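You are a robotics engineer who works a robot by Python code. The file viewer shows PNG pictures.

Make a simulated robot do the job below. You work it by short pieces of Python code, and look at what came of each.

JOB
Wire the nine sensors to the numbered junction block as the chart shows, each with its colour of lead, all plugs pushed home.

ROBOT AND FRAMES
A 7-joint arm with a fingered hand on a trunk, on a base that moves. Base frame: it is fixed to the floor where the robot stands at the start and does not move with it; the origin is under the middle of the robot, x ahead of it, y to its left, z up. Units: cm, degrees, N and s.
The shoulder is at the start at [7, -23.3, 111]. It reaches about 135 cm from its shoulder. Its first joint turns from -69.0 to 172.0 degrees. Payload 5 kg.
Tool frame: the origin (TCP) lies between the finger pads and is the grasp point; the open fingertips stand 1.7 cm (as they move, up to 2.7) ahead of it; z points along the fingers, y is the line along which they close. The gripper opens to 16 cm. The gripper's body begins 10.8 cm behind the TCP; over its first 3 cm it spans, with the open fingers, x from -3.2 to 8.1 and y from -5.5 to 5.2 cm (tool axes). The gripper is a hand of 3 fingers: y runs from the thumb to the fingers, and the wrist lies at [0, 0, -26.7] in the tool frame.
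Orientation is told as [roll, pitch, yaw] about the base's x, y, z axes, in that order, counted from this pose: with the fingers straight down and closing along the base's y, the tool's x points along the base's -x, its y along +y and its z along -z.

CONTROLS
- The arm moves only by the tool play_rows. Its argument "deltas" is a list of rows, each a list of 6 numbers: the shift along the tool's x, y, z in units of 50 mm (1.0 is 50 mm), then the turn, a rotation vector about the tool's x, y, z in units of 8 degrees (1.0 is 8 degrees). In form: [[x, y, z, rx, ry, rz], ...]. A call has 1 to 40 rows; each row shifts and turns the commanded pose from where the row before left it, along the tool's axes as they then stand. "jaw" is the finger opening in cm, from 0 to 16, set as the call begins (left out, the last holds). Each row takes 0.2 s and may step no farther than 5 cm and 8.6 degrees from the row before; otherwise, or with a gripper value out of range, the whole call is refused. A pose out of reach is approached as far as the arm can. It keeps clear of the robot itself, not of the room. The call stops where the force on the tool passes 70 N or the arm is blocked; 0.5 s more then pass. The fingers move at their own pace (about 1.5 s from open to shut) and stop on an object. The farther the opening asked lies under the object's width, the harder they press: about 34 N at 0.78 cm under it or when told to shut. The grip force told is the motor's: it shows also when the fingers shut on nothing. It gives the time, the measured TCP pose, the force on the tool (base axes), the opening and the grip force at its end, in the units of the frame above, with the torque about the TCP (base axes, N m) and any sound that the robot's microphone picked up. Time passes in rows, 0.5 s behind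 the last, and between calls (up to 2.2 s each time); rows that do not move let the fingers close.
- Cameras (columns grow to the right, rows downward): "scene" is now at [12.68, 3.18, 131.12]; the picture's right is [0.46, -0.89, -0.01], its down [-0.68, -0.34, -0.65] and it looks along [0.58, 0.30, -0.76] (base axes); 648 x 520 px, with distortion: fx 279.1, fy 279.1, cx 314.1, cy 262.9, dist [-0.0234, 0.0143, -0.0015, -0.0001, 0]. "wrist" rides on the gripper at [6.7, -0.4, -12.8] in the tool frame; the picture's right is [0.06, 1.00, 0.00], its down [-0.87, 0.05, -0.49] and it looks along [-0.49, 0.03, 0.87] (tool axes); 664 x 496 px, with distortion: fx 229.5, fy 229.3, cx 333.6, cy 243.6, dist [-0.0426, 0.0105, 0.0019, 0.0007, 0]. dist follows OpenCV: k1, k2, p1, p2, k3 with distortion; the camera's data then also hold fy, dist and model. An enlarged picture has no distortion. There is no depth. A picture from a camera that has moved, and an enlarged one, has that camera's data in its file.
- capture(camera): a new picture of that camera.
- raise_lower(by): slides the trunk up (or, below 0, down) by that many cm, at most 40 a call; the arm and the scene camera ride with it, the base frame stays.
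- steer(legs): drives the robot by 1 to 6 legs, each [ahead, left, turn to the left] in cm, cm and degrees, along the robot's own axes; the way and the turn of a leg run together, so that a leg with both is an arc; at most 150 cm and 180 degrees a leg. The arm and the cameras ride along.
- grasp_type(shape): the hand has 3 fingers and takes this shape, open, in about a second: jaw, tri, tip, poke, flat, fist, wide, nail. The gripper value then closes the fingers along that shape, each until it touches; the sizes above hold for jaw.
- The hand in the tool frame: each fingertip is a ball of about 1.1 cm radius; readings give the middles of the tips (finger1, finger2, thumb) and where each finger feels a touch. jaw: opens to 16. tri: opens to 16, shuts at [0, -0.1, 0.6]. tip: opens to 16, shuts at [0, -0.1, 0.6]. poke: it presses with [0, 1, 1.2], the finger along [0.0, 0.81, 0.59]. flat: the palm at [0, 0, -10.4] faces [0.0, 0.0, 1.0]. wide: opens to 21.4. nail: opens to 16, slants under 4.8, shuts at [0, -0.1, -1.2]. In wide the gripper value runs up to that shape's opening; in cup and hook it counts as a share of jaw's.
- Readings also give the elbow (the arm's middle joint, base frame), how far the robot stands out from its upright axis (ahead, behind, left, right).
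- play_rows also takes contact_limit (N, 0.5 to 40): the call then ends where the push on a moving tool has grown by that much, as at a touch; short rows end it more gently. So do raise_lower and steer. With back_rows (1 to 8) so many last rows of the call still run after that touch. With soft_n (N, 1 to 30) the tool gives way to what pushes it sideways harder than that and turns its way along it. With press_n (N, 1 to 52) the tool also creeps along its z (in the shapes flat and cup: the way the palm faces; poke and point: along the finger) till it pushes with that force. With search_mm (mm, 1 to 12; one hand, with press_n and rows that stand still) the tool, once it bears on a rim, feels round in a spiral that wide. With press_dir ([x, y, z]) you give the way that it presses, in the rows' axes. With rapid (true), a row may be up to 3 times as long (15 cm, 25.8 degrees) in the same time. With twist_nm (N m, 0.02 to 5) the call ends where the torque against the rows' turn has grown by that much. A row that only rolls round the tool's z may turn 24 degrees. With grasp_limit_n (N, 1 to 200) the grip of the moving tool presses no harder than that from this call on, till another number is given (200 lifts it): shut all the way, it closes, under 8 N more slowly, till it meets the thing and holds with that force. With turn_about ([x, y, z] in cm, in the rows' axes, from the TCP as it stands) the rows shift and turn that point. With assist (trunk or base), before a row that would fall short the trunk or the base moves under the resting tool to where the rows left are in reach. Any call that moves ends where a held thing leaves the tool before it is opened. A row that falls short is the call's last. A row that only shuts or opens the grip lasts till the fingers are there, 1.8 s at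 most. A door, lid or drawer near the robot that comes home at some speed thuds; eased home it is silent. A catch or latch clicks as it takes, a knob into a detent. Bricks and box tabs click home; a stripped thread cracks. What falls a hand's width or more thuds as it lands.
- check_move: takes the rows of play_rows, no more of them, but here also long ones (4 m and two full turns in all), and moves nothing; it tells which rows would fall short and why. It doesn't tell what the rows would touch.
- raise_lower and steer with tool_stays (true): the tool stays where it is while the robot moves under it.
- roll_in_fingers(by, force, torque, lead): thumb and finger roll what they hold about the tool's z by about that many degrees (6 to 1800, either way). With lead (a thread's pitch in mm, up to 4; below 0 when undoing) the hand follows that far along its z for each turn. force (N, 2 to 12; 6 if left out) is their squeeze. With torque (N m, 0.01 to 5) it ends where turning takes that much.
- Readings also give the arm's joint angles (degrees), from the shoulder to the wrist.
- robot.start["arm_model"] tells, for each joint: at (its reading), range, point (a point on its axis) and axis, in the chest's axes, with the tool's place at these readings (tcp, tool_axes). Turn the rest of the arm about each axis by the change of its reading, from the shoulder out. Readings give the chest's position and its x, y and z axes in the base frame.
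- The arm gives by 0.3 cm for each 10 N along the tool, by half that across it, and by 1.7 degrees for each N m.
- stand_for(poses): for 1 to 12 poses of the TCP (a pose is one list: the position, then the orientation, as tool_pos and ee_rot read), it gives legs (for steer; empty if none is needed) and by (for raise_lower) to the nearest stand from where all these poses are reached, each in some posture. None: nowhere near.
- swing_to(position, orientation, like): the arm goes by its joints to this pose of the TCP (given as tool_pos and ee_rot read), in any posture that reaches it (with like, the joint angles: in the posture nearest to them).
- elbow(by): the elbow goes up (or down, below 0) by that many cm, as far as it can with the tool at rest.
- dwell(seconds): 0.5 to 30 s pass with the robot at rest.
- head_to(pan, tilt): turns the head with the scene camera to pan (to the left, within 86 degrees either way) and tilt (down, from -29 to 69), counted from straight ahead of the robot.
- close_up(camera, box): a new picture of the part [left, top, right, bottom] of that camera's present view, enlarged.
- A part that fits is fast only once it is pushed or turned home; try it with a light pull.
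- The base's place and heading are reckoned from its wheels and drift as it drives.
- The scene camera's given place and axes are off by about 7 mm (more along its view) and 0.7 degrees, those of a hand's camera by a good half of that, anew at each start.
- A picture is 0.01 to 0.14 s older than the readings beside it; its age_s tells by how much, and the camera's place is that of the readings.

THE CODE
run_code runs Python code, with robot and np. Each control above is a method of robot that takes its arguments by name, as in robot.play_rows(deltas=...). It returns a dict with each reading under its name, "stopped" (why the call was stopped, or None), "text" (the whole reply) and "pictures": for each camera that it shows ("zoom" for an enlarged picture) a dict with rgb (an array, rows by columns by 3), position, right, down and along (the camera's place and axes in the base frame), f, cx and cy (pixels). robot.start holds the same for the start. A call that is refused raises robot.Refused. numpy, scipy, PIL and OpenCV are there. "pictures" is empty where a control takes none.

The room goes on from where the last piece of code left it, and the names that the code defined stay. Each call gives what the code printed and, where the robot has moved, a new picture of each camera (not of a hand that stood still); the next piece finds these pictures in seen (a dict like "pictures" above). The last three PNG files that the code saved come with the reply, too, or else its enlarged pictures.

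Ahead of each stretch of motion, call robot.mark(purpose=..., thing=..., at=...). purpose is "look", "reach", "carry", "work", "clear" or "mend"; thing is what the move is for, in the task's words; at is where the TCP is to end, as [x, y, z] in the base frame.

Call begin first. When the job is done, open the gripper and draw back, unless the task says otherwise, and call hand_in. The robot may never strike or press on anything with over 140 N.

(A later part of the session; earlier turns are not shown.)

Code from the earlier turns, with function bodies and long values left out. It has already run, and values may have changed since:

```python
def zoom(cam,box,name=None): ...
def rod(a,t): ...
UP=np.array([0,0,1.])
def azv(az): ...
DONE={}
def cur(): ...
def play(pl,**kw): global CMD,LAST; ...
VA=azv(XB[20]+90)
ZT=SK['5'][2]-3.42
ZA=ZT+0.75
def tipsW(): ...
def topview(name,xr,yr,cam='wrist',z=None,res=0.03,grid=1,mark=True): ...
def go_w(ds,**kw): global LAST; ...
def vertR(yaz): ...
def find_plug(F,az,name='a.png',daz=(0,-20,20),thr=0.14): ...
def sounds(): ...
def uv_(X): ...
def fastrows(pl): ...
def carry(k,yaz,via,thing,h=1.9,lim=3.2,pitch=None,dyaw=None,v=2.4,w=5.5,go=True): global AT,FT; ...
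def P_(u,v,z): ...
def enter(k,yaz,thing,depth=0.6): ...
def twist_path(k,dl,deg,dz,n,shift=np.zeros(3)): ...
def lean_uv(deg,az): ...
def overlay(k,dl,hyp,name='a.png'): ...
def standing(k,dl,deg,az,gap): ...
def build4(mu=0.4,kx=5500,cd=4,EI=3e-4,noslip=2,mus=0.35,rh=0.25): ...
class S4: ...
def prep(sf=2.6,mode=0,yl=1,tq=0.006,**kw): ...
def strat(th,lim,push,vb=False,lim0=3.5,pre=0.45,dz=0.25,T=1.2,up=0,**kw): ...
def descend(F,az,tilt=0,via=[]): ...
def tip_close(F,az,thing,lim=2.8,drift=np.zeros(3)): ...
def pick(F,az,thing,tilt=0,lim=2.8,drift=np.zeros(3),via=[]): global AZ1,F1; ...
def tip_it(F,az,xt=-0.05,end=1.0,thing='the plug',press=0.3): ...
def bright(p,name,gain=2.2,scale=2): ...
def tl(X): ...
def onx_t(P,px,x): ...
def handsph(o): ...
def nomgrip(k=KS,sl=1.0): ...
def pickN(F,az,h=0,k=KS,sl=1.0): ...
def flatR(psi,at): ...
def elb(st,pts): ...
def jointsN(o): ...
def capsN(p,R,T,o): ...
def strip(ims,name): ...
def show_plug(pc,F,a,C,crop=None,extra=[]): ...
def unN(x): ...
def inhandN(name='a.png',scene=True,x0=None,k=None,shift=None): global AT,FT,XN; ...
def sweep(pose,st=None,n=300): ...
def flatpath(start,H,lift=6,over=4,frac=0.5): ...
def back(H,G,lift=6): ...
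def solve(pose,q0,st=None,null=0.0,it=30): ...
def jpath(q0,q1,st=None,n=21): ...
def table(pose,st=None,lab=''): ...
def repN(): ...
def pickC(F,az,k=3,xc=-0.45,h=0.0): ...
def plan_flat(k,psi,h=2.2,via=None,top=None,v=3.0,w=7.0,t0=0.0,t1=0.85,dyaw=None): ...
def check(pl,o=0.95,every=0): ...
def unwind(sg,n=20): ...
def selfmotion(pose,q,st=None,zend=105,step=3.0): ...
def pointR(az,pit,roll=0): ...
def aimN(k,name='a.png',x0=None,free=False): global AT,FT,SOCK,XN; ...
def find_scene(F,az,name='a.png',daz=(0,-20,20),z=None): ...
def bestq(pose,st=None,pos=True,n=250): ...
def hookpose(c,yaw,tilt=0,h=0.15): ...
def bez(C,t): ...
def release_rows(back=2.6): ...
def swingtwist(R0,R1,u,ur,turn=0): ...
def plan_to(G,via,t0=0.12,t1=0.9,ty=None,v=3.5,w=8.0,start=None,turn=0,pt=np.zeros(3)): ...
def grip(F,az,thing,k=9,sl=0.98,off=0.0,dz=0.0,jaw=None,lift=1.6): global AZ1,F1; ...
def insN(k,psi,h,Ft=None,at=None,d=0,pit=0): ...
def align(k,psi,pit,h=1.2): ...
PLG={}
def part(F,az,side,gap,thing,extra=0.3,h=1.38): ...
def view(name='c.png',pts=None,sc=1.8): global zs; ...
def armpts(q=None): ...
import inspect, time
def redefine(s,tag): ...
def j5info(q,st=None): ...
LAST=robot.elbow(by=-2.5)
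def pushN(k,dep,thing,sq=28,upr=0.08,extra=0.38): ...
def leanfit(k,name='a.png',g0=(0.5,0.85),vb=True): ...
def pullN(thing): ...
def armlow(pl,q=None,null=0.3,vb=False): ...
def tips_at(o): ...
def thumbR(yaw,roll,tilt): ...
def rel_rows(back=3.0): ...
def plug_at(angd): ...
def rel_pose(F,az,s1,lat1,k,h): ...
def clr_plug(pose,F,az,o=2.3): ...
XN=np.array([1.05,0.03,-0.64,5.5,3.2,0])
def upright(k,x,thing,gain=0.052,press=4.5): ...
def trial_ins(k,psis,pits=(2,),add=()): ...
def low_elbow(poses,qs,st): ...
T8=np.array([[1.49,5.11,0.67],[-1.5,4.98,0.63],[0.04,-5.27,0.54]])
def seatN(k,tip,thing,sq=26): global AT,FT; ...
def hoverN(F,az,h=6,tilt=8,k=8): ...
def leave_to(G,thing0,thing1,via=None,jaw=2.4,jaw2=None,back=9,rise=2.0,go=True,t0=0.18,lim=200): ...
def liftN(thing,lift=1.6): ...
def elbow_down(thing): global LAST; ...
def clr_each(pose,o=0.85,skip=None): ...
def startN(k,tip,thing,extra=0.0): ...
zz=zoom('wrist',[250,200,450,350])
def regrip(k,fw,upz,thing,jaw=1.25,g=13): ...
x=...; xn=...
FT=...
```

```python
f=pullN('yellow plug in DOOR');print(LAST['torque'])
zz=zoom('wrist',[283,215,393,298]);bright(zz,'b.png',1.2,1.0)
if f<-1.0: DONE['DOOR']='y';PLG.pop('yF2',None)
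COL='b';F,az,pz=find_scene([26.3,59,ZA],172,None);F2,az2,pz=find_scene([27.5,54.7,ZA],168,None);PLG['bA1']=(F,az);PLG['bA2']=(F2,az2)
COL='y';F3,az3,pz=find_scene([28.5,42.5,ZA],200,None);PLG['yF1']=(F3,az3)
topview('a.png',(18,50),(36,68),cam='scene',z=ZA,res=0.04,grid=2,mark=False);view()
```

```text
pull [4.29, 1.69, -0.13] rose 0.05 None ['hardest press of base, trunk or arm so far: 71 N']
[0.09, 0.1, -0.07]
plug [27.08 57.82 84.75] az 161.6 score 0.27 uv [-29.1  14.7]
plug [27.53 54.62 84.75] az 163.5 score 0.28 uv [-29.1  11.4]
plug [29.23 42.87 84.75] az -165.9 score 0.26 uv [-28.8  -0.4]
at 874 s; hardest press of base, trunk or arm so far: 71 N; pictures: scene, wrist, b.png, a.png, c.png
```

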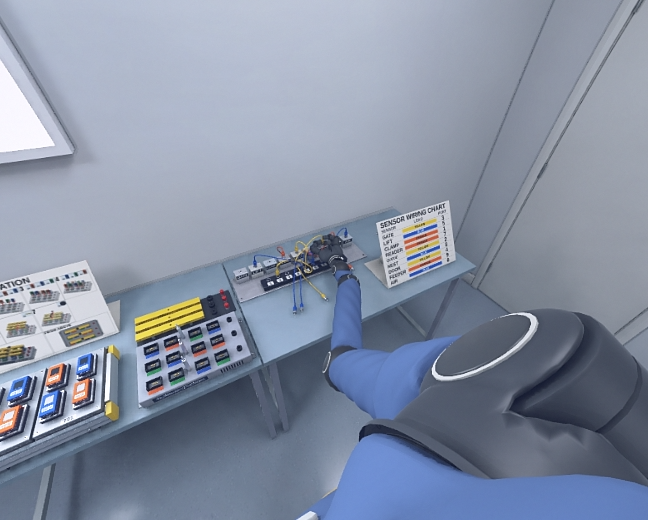

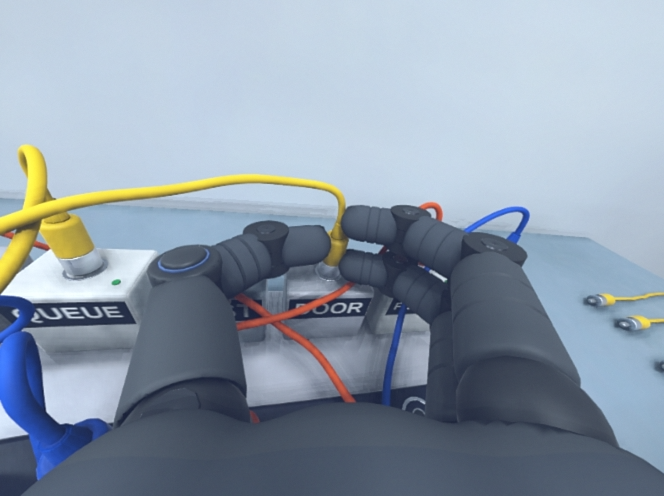

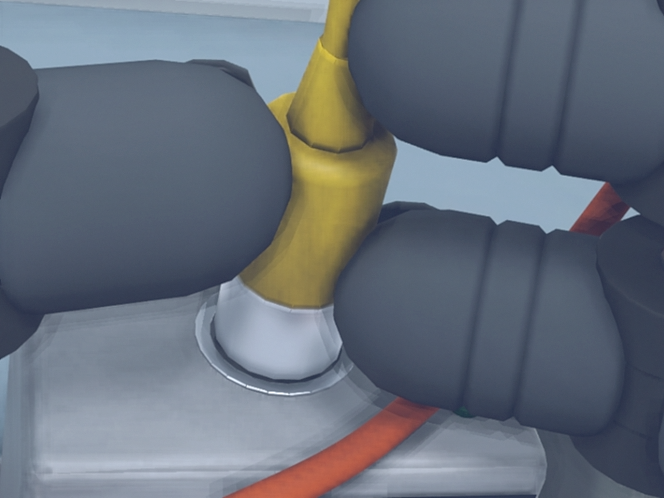

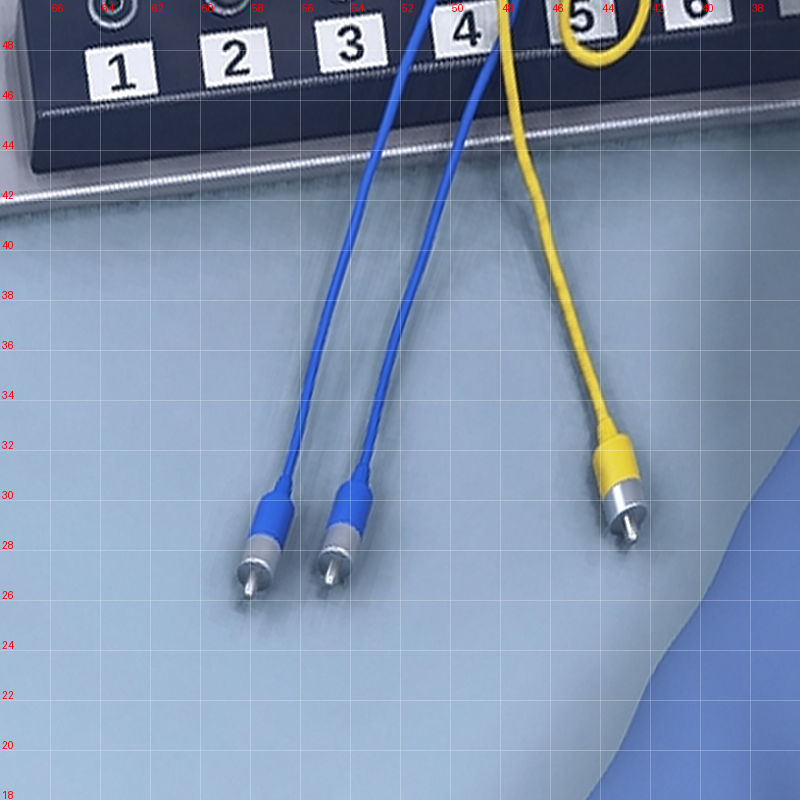

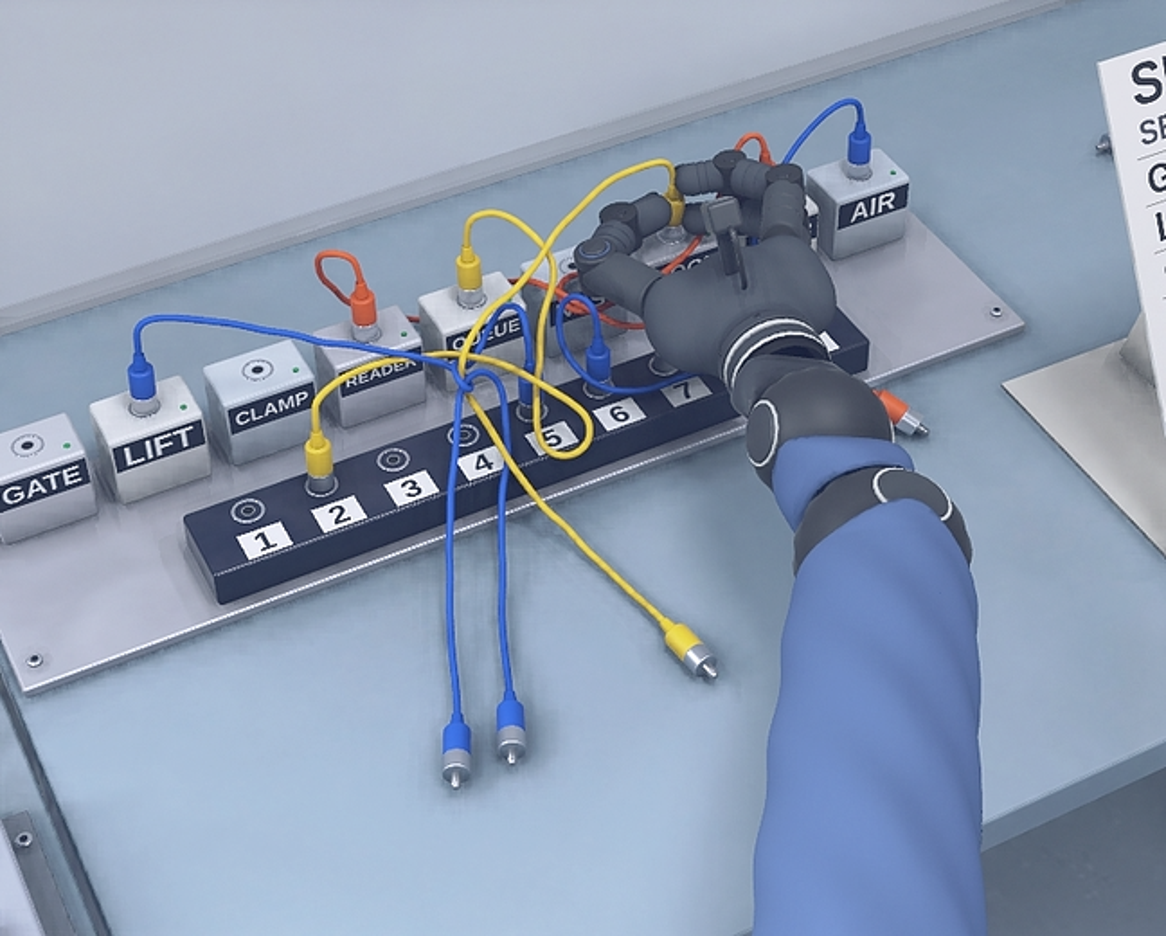

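```python
DONE['DOOR']='y';PLG.pop('yF2',None)
def rel_rows(back=3.0):
    p,R=cur();zb=R[:,2]*[1,1,0];zb/=np.linalg.norm(zb)
    if RELUP: return [(p,R),(p+zb*0.1,R),(p+UP*0.4,R),(p+UP*1.5-zb*0.3,R),(p+UP*2.5-zb*1.3,R),(p+UP*2.9-zb*3.2,R)],zb
    return [(p,R),(p-UP*0.2,R),(p-zb*0.2,R),(p+UP*0.4-zb*1.3,R),(p+UP*1.0-zb*back,R)],zb
RELUP=True
F,az=PLG['bA1'];a=azv(az);l=np.cross(UP,a)
Rv=rod(VA,np.radians(-4))@vertR(az+90+5);t=F-a*1.0+l*1.75;t[2]=ZT+4.0;G=(t-Rv@T8[1],Rv)
ok=leave_to(G,'yellow plug in DOOR','blue plug for NEST',via=[np.array([33,38,101.]),np.array([27,52,99.]),G[0]+UP*4],jaw=2.4,jaw2=8,back=14,rise=1.5,t0=0.25,go=False)
```

```text
j5 low 96.0 margin 10(j6) chart 19.4 err 0.0 q [  17.    6.   15.   91.    7. -105.  100.] elbow [-22.  57. 102.]
23 rows {'table': 4.95, 'wall': 16.69, 'sens': 0.77, 'block': 2.81, 'chart': 12.28, 'plugs': 0.56} | every row is in reach
after release {'table': 4.6, 'wall': 19.1, 'sens': 3.82, 'block': 5.85, 'chart': 10.21, 'plugs': 2.47}
at 874 s; hardest press of base, trunk or arm so far: 71 N; pictures: scene, wrist
```

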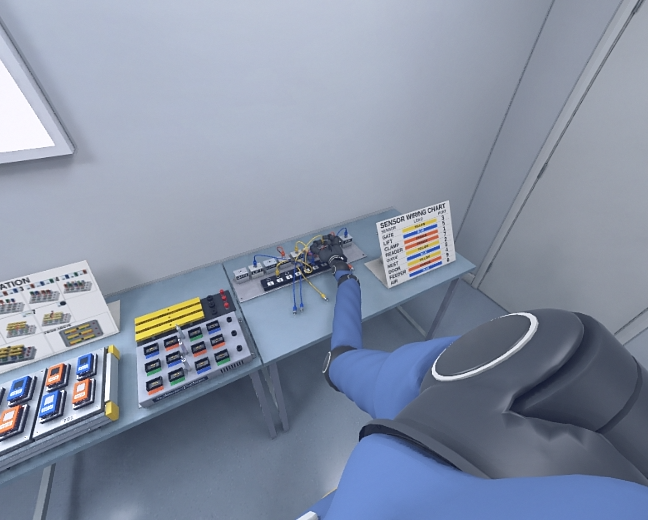

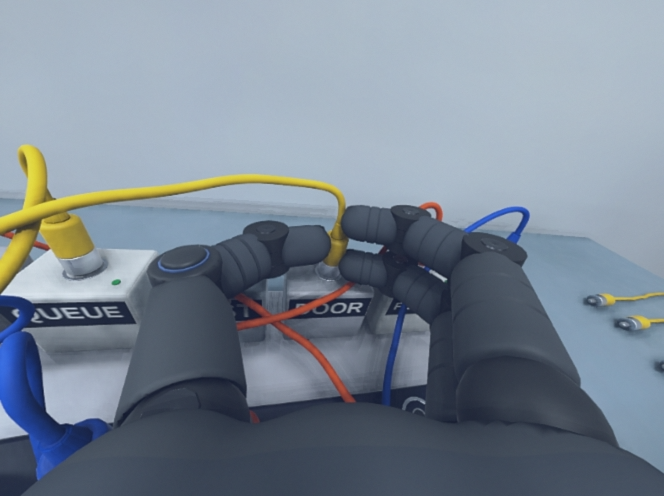

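```python
s=inspect.getsource(leave_to).replace("lim=200):","lim=200,split=0):").replace("    play(pl,grasp_limit_n=200,","    if split: play(pl[:split+1],grasp_limit_n=200);pl=pl[split:]\n    play(pl,grasp_limit_n=200,")
redefine(s,'leave_to')
ok=leave_to(G,'yellow plug in DOOR','blue plug for NEST',via=[np.array([33,38,101.]),np.array([27,52,99.]),G[0]+UP*4],jaw=2.4,jaw2=8,back=14,rise=1.5,t0=0.25,split=7)
if ok:
    COL='b';F,az=find_plug(*PLG['bA1'],'a.png',daz=(0,-8,8));PLG['bA1']=(F,az);F1,AZ1=F,az;repN();topview('b.png',(18,46),(42,68),z=ZA,res=0.04,grid=2);view()
```

```text
j5 low 96.0 margin 10(j6) chart 19.4 err 0.0 q [  17.    6.   15.   91.    7. -105.  100.] elbow [-22.  57. 102.]
23 rows {'table': 4.95, 'wall': 16.69, 'sens': 0.77, 'block': 2.81, 'chart': 12.28, 'plugs': 0.56} | every row is in reach
after release {'table': 4.6, 'wall': 19.1, 'sens': 3.82, 'block': 5.85, 'chart': 10.21, 'plugs': 2.47}
t 877.0 stop None pos [56.49 33.38 95.85] err [-0.27  0.11  0.18] ang 0.5 F [0.2, -0.3, 0.0] open 2.39 grip 0.1 q [25.3, 6.5, 54.0, 65.0, -26.0, -8.7, 65.8] elb [-16.22, 57.35, 105.44]
    torque: [-0.02, 0.01, -0.02] | fingertips: [[1.51, 2.31, -1.08], [-1.45, 2.25, -1.18], [-0.01, -2.38, -1.3]] | joints allow a turn about the tool's z of: [200.0, -360.0] | hardest press of base, trunk or arm so far: 71 N
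t 879.0 stop None pos [35.41 38.23 99.41] err [-0.31 -0.1  -0.03] ang 0.9 F [0.7, 0.4, -0.5] open 2.39 grip 0.2 q [10.8, -9.5, 57.2, 100.3, -31.4, -24.2, 76.0] elb [-34.2, 67.35, 99.8]
    torque: [0.04, -0.01, -0.01] | fingertips: [[1.51, 2.31, -1.08], [-1.45, 2.25, -1.18], [-0.01, -2.38, -1.3]] | joints allow a turn about the tool's z of: [0.0, -310.0] | hardest press of base, trunk or arm so far: 71 N
t 882.2 stop None pos [29.74 60.19 88.73] err [-0.3  -0.14 -0.12] ang 0.8 F [0.0, -0.4, -0.3] open 7.98 grip 0.2 q [16.5, 7.3, 12.6, 91.6, 11.9, -104.7, 97.5] elb [-22.74, 56.61, 102.18]
    torque: [-0.02, -0.03, 0.01] | fingertips: [[1.56, 5.1, 0.57], [-1.53, 4.97, 0.64], [0.01, -5.17, 0.49]] | joints allow a turn about the tool's z of: [110.0, -320.0] | hardest press of base, trunk or arm so far: 71 N
plug [26.98 57.86 84.75] az 161.4 score 0.25 u -29.1
lateral [ 1.82  1.98 -8.25] s [3.96 0.89 1.42] h [4.16 3.86 4.36] skew 5.6
at 882 s; hardest press of base, trunk or arm so far: 71 N; pictures: scene, wrist, a.png, b.png, c.png
```

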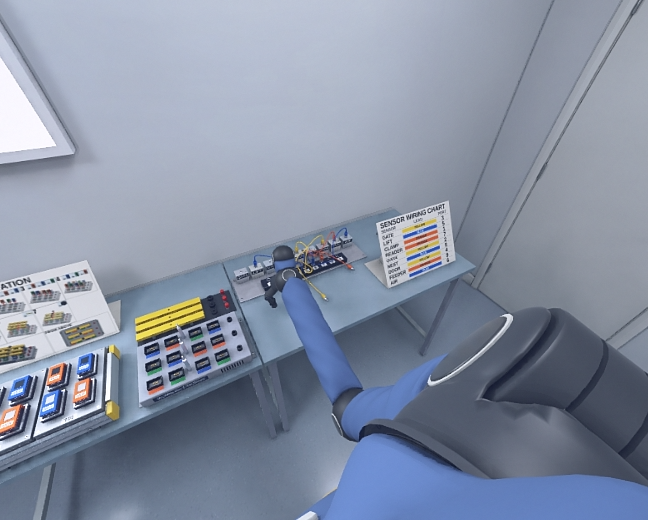

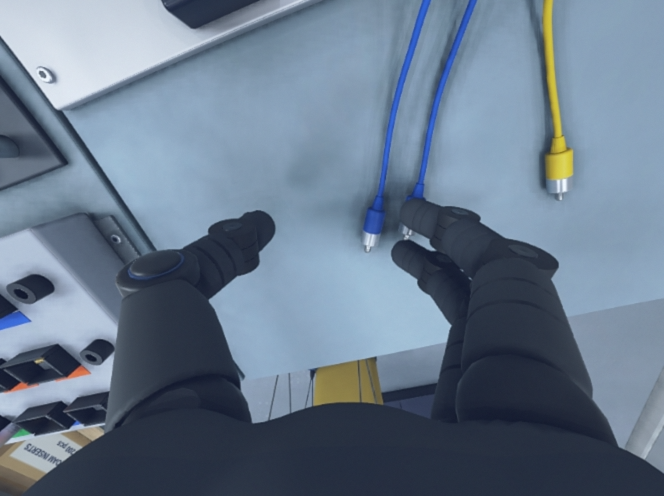

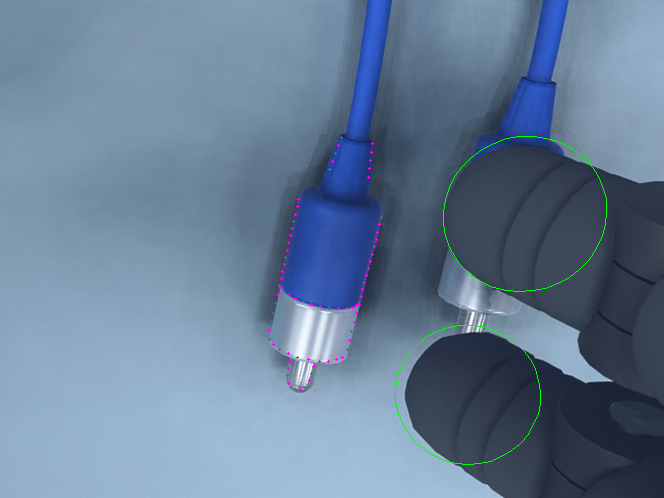

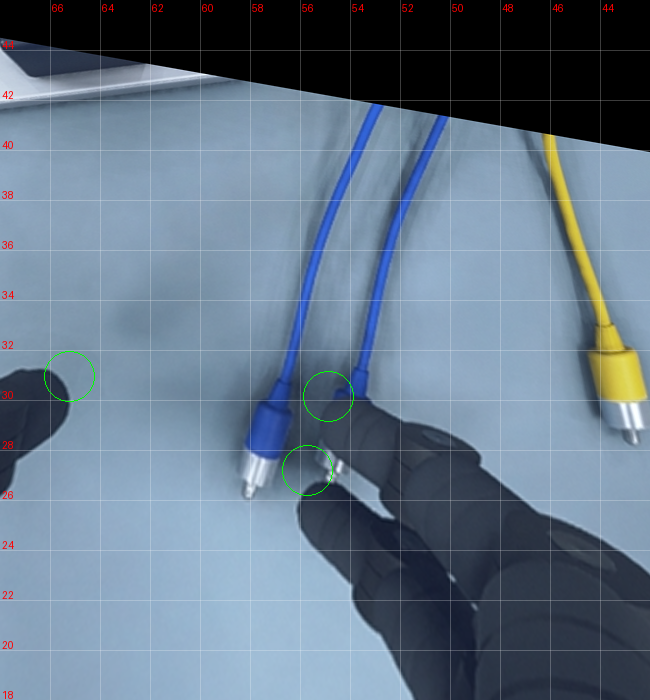

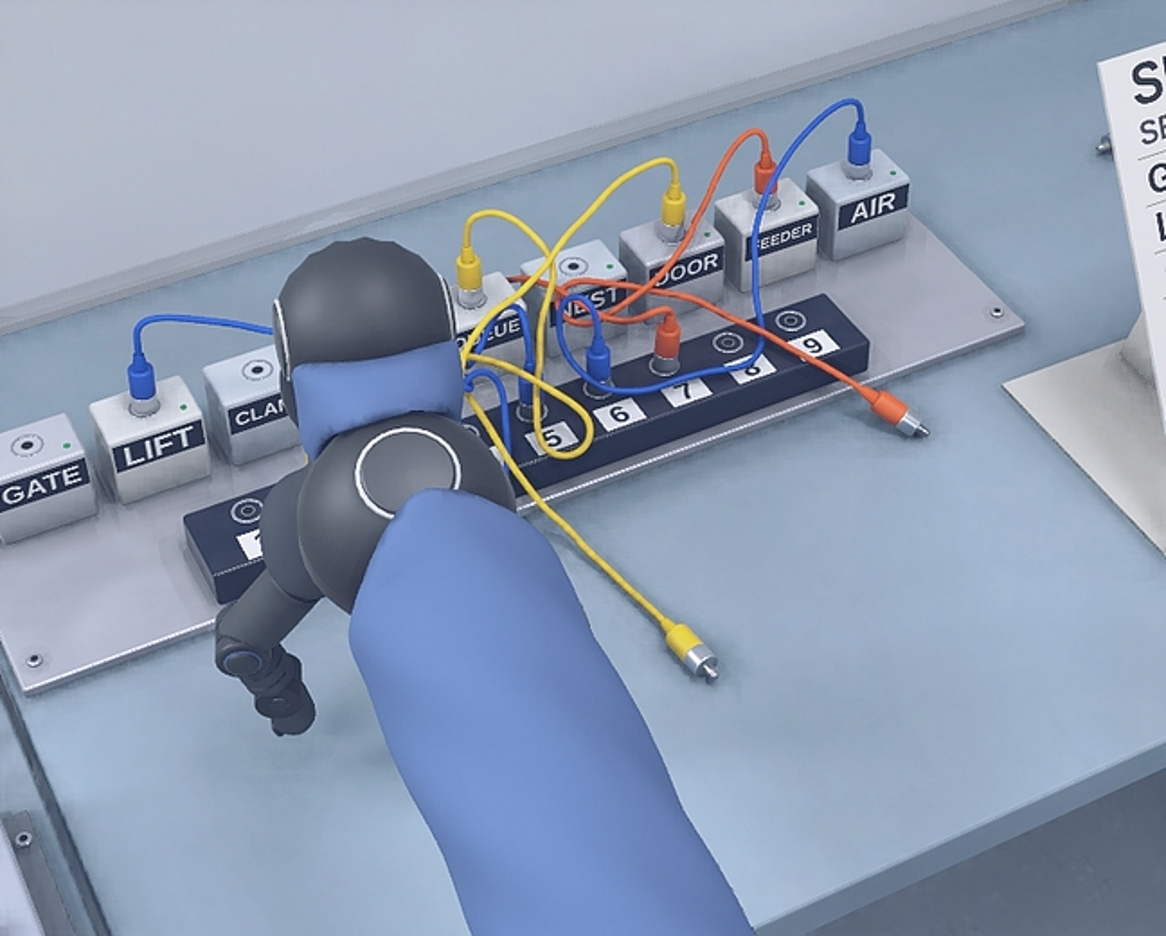

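```python
if part(F,az,+1,3.05,'the blue plug',extra=1.1):
    F,az=find_plug(F,az,'a.png',daz=(0,));PLG['bA1']=(F,az);F1,AZ1=F,az;repN();topview('b.png',(18,46),(42,68),z=ZA,res=0.04,grid=2)
```

```text
shift 4.6
t 885.6 None h [1.68 1.37 1.88] p [28.65 56.18 86.25] F [-1.5, 0.3, 0.8] op 7.98 0.1 tips [[1.56, 5.1, 0.57], [-1.53, 4.97, 0.64], [0.01, -5.17, 0.49]] touch None
t 886.7 None h [3.61 3.38 3.64] p [28.93 57.2  86.3 ] F [0.5, 0.8, 0.5] op 3.13 0.1 tips [[1.53, 2.54, -1.25], [-1.52, 2.51, -1.26], [-0.05, -3.15, -1.26]] touch None
plug [26.73 57.92 84.75] az 163.2 score 0.23 u -29.4
lateral [ 2.51  2.68 -3.06] s [3.92 0.89 1.97] h [3.61 3.38 3.64] skew 3.9
at 887 s; hardest press of base, trunk or arm so far: 71 N; pictures: scene, wrist, a.png, b.png
```

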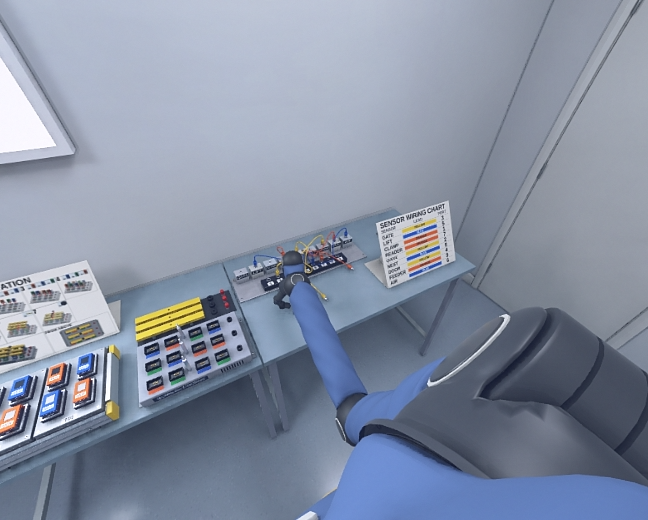

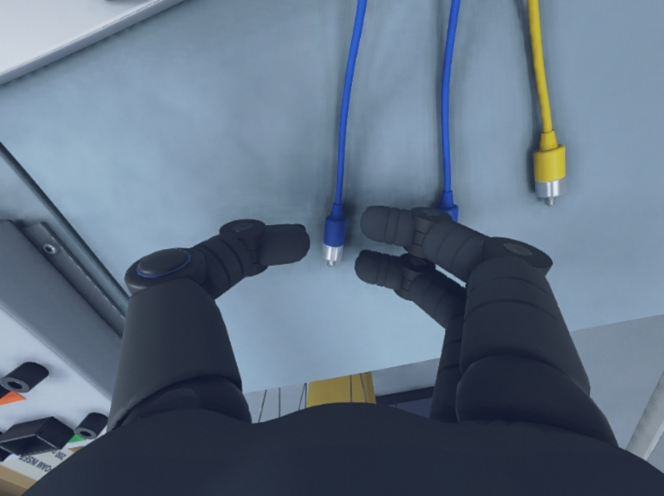

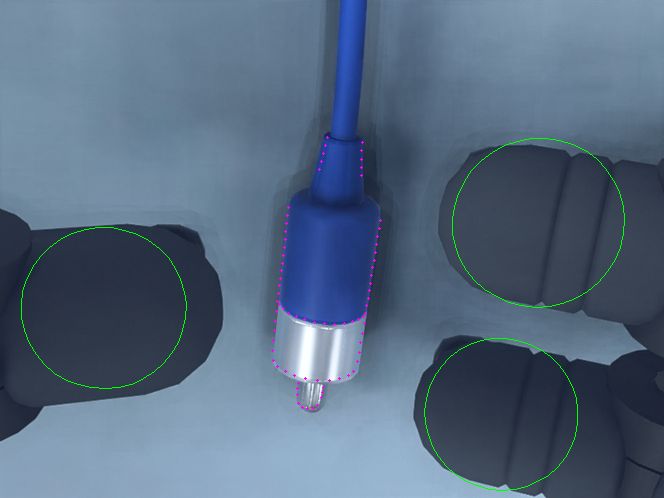

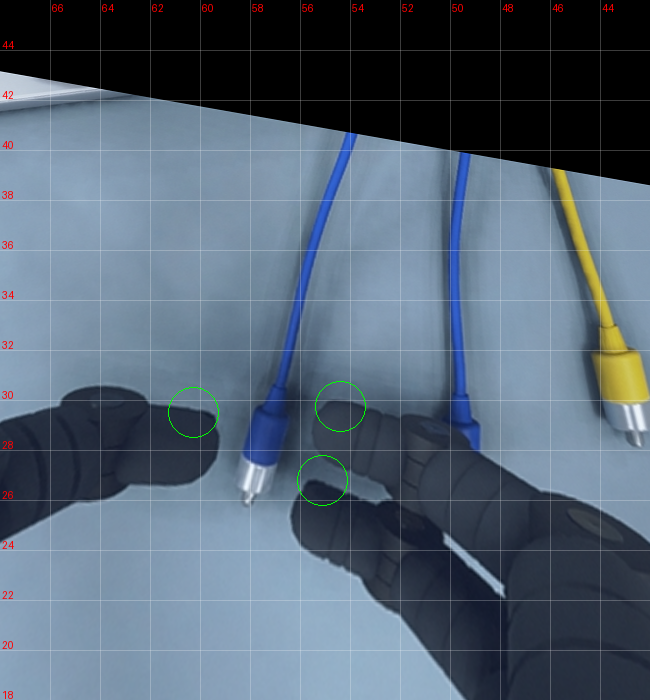

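```python
import inspect
F,az=find_plug(*PLG['bA1'],name='a.png');view('c.png');topview('b.png',(18,44),(38,70))
print(tipsW(),LAST['opening'])
```

```text
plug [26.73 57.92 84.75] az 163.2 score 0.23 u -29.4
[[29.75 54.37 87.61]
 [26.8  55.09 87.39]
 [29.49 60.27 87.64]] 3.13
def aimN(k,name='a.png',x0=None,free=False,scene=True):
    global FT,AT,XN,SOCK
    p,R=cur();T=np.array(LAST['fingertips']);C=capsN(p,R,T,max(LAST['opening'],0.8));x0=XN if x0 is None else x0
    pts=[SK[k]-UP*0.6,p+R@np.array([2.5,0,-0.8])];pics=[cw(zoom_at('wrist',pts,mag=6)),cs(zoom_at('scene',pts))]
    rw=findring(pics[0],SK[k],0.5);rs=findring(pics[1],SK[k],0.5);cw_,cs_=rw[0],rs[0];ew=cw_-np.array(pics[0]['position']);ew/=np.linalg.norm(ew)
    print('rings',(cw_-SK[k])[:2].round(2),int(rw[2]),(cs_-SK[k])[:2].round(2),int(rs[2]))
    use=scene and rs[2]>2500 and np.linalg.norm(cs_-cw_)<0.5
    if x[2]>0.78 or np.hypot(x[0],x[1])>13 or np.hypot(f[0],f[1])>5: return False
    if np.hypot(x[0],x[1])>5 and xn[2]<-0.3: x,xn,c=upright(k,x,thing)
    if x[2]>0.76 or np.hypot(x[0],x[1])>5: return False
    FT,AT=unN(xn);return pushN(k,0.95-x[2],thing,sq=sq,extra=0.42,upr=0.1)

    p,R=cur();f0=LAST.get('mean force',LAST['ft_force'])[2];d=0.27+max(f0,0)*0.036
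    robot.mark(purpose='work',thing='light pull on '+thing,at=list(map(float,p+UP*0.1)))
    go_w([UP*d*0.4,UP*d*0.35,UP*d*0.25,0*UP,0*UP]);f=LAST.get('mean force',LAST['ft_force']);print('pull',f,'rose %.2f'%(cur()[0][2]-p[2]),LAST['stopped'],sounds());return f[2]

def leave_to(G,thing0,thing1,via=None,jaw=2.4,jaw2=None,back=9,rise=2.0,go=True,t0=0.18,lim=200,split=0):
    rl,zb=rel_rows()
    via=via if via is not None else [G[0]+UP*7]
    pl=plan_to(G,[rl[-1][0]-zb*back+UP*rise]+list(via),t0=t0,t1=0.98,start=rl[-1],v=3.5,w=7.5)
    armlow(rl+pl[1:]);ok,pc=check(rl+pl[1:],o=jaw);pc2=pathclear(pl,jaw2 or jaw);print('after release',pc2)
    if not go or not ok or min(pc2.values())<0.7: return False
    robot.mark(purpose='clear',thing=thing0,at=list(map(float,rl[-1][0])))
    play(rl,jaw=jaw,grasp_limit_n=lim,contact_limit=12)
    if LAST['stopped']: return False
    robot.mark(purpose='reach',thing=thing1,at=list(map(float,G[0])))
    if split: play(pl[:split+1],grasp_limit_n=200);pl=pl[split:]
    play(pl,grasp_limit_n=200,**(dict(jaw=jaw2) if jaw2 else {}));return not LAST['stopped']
at 887 s; hardest press of base, trunk or arm so far: 71 N; pictures: a.png, c.png, b.png
```

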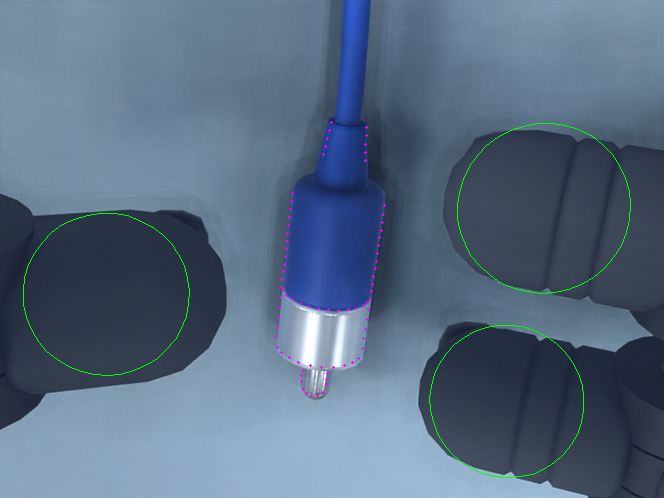

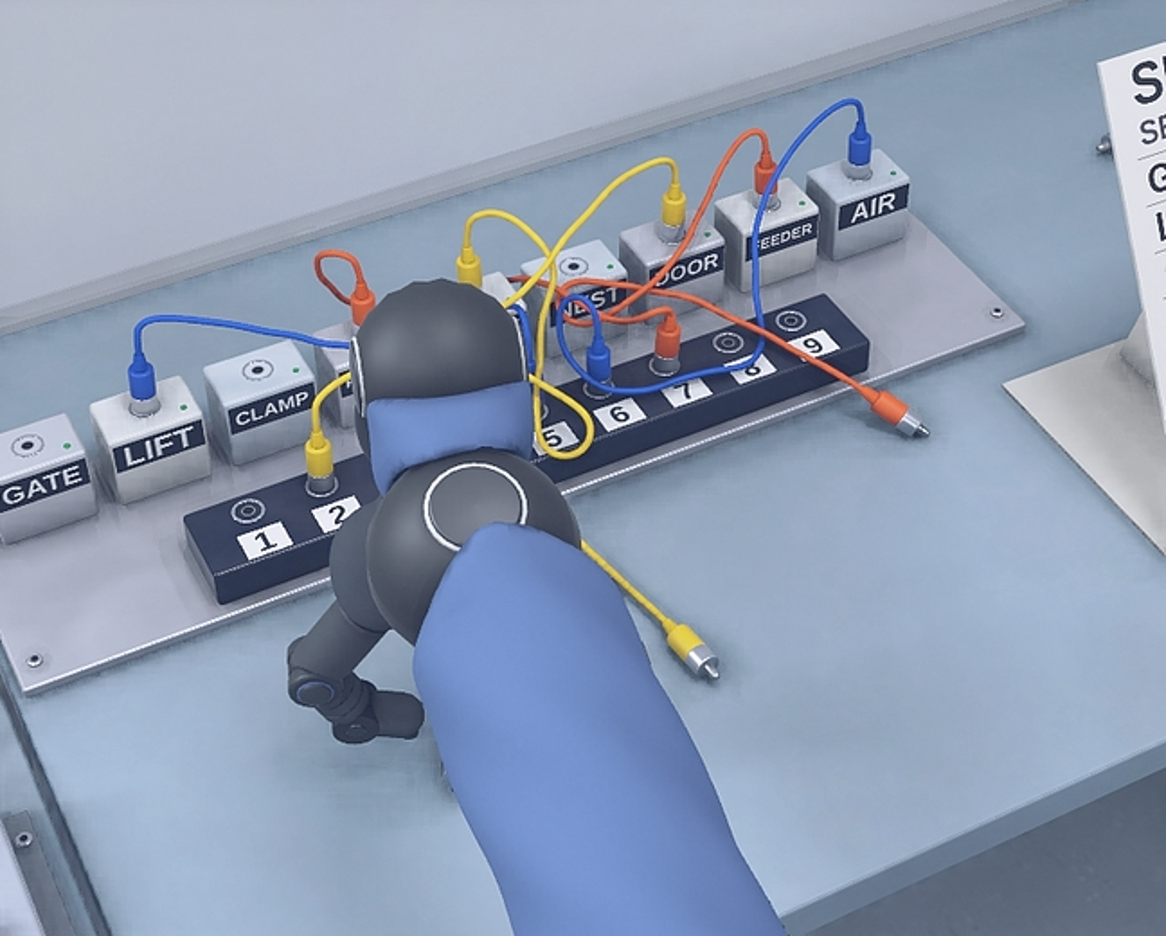

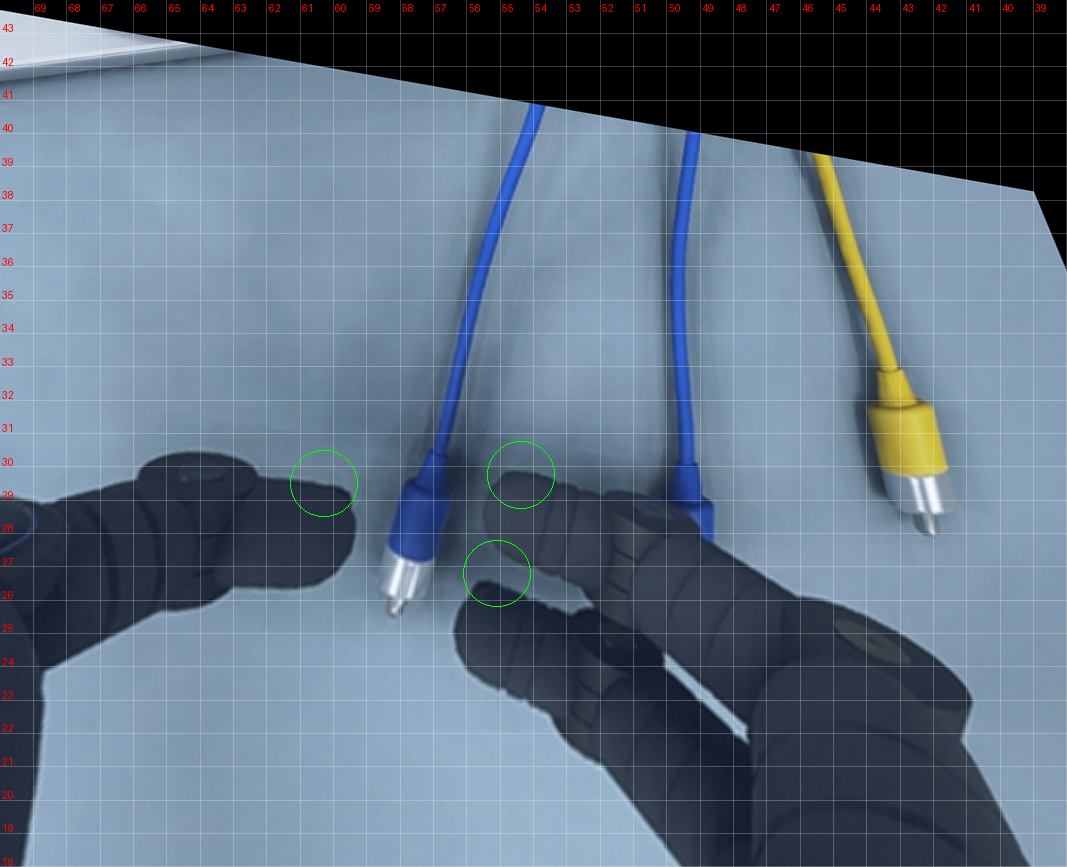

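```python
COL='b';r=grip(F,az,'blue plug for NEST',k=10,sl=1.03);print(r,XN)
```

```text
lateral [ 1.57  2.21 -2.61] s [4.11 1.13 1.84] h [1.28 1.21 1.33] skew 9.5
  F [0.0, 0.0, 0.6] None None
plug [26.84 57.97 84.75] az 165.1 score 0.23 u -29.3
  pressed h [0.92 0.95 1.19] [-3.0, 0.4, 7.9] [True, True, True]
t 890.1 None h [1.06 0.92 1.11] p [29.1  57.36 83.84] F [0.04, -0.12, 6.03] op 0.98 6.1 tips [[1.54, 1.45, -1.22], [-1.53, 1.35, -1.08], [-0.01, -1.79, -1.27]] touch [[1.54, 0.94, -0.67], [-1.49, 1.13, -0.39], [-0.1, -1.07, -0.66]]
plug [26.83 57.97 84.75] az 165.3 score 0.19 u -29.3
lateral [ 1.25  1.55 -1.76] s [4.07 1.01 2.11] h [1.06 0.92 1.11] skew 7.4
  squeezed 0.89 [[1.47, 0.71, -0.96], [-1.38, 0.74, -0.86], [-0.05, -0.8, -1.19]]
t 892.1 None h [2.4  2.37 2.65] p [29.07 57.22 85.18] F [0.5, -0.3, -0.6] op 0.79 14.6 tips [[1.51, 1.27, -1.22], [-1.46, 1.38, -1.18], [-0.01, -1.57, -1.47]] touch [[1.49, 0.45, -1.06], [-1.37, 0.5, -1.04], [-0.07, -0.73, -1.11]]
in hand: s2 1.19 y -0.00 z -0.74 skew 6.5 pitch 0.5 shift [ 0. -0.] score 0.28 | tip [-3.45 -0.39 -0.77]
True [ 1.19 -0.   -0.74  6.52  0.52  0.   -0.  ]
at 892 s; hardest press of base, trunk or arm so far: 71 N; pictures: scene, wrist, b.png, a.png
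```

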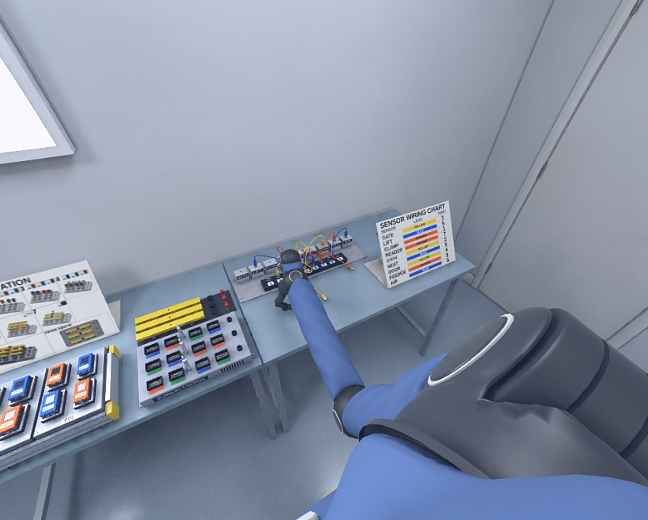

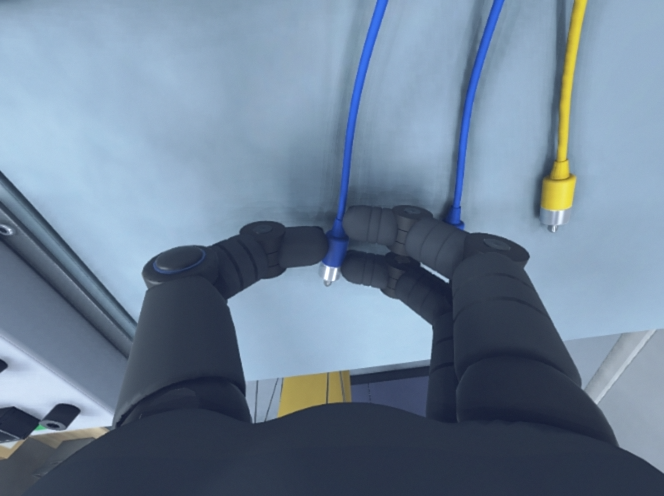

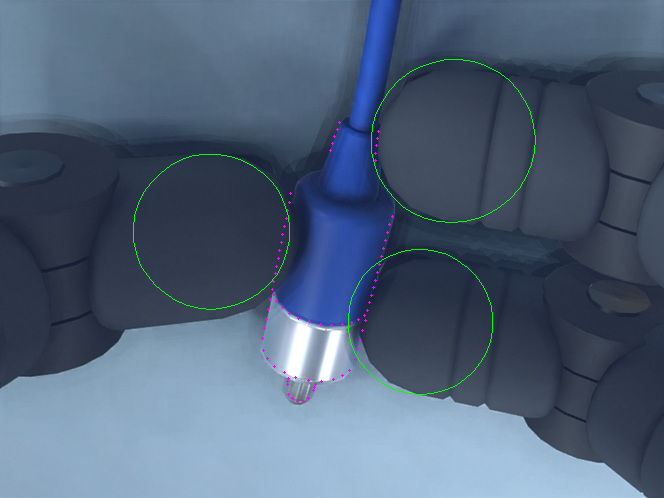

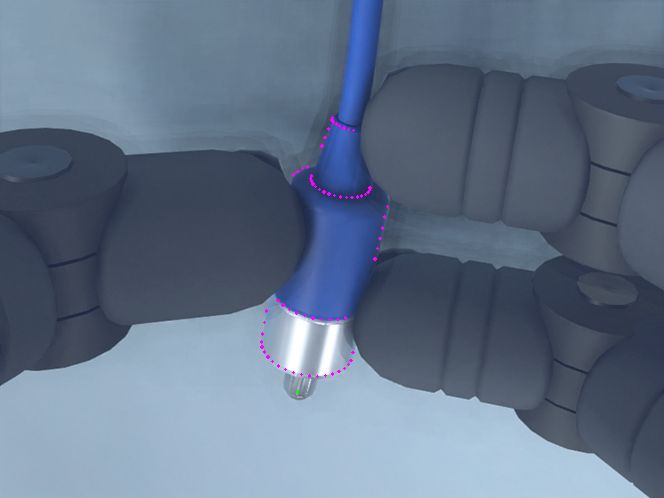

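```python
view('c.png',[P_(4,10,99),P_(-16,10,ZT),P_(4,-22,99),P_(-16,-22,ZT)],sc=1.8)
for psi in (-10,-5,0,5,10):
  for pit in (0,5,8):
    print(psi,pit,clr_each(insN('NEST',psi,0.05,pit=pit)))
```

```text
-10 0 {'7': [0.83, 0.02, -0.3], 'QUEUE': [0.27, 0.2, 1.18], '6': [1.24, 0.75, 0.88], '5': [1.0, 0.25, -0.29]}
-10 5 {'7': [1.45, 0.6, 0.05], 'QUEUE': [0.21, 0.07, 0.99], '6': [1.74, 1.09, 0.89], '5': [1.51, 0.9, 0.31], 'DOOR': [1.37, 1.42, 2.05]}
-10 8 {'7': [1.84, 0.97, 0.32], 'QUEUE': [0.15, -0.06, 0.81], '6': [2.09, 1.37, 1.01], '5': [1.87, 1.18, 0.75], 'DOOR': [1.3, 1.34, 1.93]}
-5 0 {'7': [1.02, 0.3, 0.15], 'QUEUE': [0.63, 0.57, 1.49], '6': [1.18, 0.77, 0.87], '5': [1.19, 0.38, -0.02], 'DOOR': [1.24, 1.31, 2.05]}
-5 5 {'7': [1.63, 0.81, 0.33], 'QUEUE': [0.54, 0.41, 1.27], '6': [1.63, 1.04, 0.96], '5': [1.88, 1.05, 0.51], 'DOOR': [1.14, 1.2, 1.89]}
-5 8 {'7': [2.02, 1.16, 0.56], 'QUEUE': [0.49, 0.32, 1.15], '6': [1.95, 1.27, 1.02], '5': [2.3, 1.46, 0.89], 'DOOR': [1.09, 1.14, 1.82]}
0 0 {'7': [1.34, 0.7, 0.65], 'QUEUE': [1.04, 0.96, 1.8], '6': [1.18, 0.66, 0.32], '5': [1.41, 0.66, 0.36], 'DOOR': [1.03, 1.1, 1.86]}
0 5 {'7': [1.92, 1.16, 0.81], 'QUEUE': [0.9, 0.78, 1.6], '6': [1.62, 1.03, 0.66], '5': [2.03, 1.22, 0.76], 'DOOR': [0.96, 0.98, 1.69]}
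0 8 {'7': [2.29, 1.49, 1.02], 'QUEUE': [0.83, 0.67, 1.46], '6': [1.94, 1.26, 0.96], '5': [2.41, 1.59, 1.06], 'DOOR': [0.89, 0.89, 1.59]}
5 0 {'7': [1.37, 0.9, 1.04], 'QUEUE': [1.31, 1.23, 2.04], '6': [1.24, 0.42, -0.02], '5': [1.48, 0.76, 0.54], 'DOOR': [0.73, 0.8, 1.57]}
5 5 {'7': [1.85, 1.21, 1.04], 'QUEUE': [1.19, 1.08, 1.87], '6': [1.78, 1.01, 0.35], '5': [2.02, 1.26, 0.91], 'DOOR': [0.64, 0.67, 1.45]}
5 8 {'7': [2.19, 1.48, 1.14], 'QUEUE': [1.13, 1.0, 1.78], '6': [2.08, 1.4, 0.66], '5': [2.35, 1.58, 1.17], 'DOOR': [0.6, 0.59, 1.41]}
10 0 {'7': [1.18, 0.68, 0.81], '6': [0.98, 0.11, -0.46], '5': [1.62, 0.96, 0.83], 'DOOR': [0.43, 0.52, 1.3]}
10 5 {'7': [1.68, 1.02, 0.81], 'QUEUE': [1.46, 1.36, 2.12], '6': [1.63, 0.73, 0.03], '5': [2.06, 1.38, 1.1], 'DOOR': [0.39, 0.37, 1.17]}
10 8 {'7': [2.04, 1.3, 0.93], 'QUEUE': [1.38, 1.25, 2.01], '6': [2.02, 1.12, 0.39], '5': [2.34, 1.64, 1.31], 'DOOR': [0.33, 0.26, 1.11]}
at 892 s; hardest press of base, trunk or arm so far: 71 N; pictures: c.png
```

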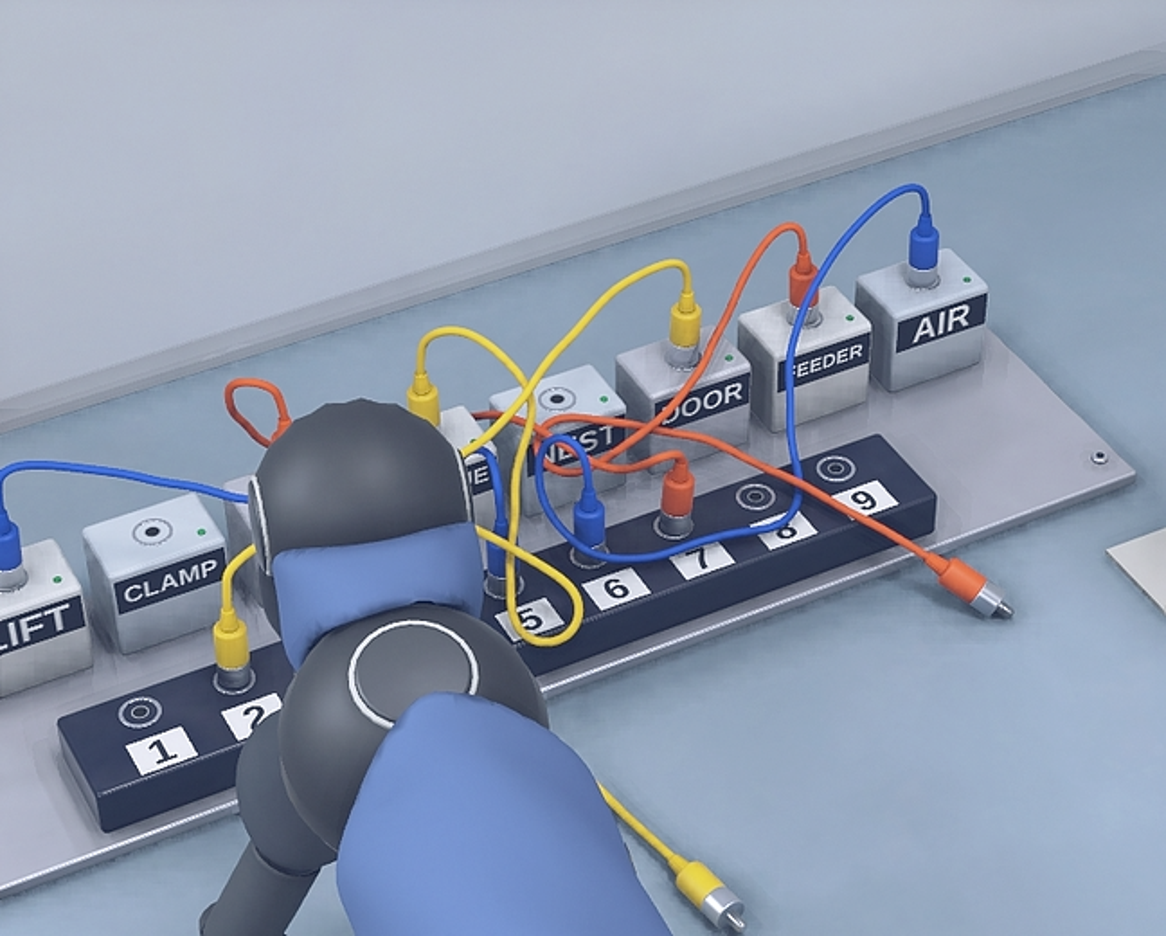

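```python
H=insN('NEST',0,8.5,pit=6)
pl=plan_to(H,[P_(-29,10,97),P_(-24,-5,103),P_(-6,-8,104)],t0=0.1,t1=0.8,pt=FT,v=3.0,w=6.5)
armlow(pl);ok,pc=check(pl,o=0.8)
for p,R in pl[::2]: print(np.round(uv_(p+R@FT),1),np.round(R[:,2],2))
```

```text
j5 low 99.0 margin 6(j6) chart 21.4 err 0.0 q [ 50.   0.  95.  62. -47. -39.  32.] elbow [ -2.  68. 118.]
20 rows {'table': 1.47, 'wall': 16.68, 'sens': 8.84, 'block': 10.92, 'chart': 15.96, 'plugs': 5.48} | every row is in reach
[-29.6  14.7] [-0. -0. -1.]
[-29.3  12.8] [-0. -0. -1.]
[-28.4   9.5] [ 0.13  0.01 -0.99]
[-26.9   5.8] [ 0.34  0.04 -0.94]
[-24.7   2.2] [ 0.53  0.06 -0.85]
[-21.8  -1.1] [ 0.7   0.08 -0.71]
[-18.1  -3.7] [ 0.83  0.1  -0.54]
[-13.8  -5.6] [ 0.93  0.11 -0.35]
[-9.3 -6.7] [ 0.98  0.12 -0.14]
[-3.6 -7.2] [ 0.99  0.12 -0.1 ]
[ 0.  -6.9] [ 0.99  0.12 -0.1 ]
at 892 s; hardest press of base, trunk or arm so far: 71 N; pictures: scene, wrist
```

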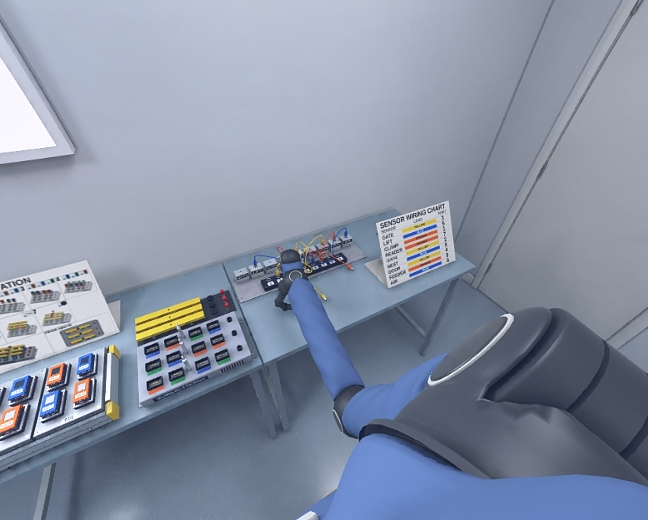

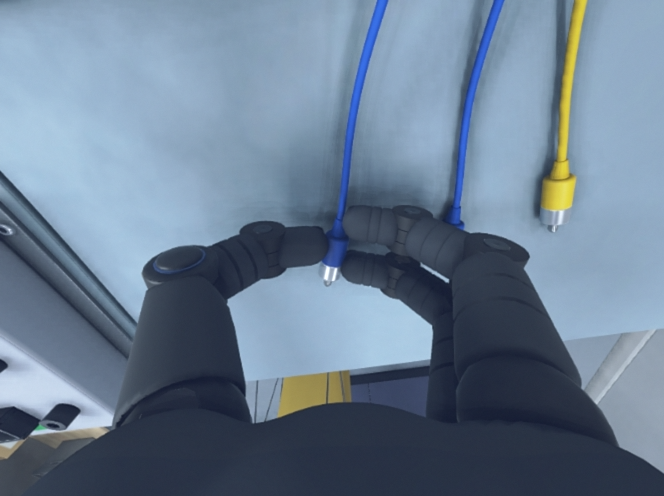

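```python
robot.mark(purpose='carry',thing='blue plug for NEST',at=list(map(float,H[0])))
play(pl);view('c.png')
```

```text
t 896.7 stop None pos [ 59.64  40.41 101.08] err [-0.01  0.29  0.13] ang 0.2 F [-0.4, 0.3, 0.3] open 0.58 grip 13.9 q [52.0, -0.9, 98.2, 63.2, -47.8, -41.3, 29.1] elb [-1.44, 69.42, 119.37]
    torque: [0.0, 0.0, -0.02] | fingertips: [[1.52, 1.08, -1.37], [-1.47, 1.33, -1.24], [0.0, -1.52, -1.44]] | touch: [[1.25, 0.38, -0.32], [-1.29, 0.52, -0.89], [-0.42, -0.72, -0.64]] | joints allow a turn about the tool's z of: [230.0, -360.0] | hardest press of base, trunk or arm so far: 71 N
at 897 s; hardest press of base, trunk or arm so far: 71 N; pictures: scene, wrist, c.png
```

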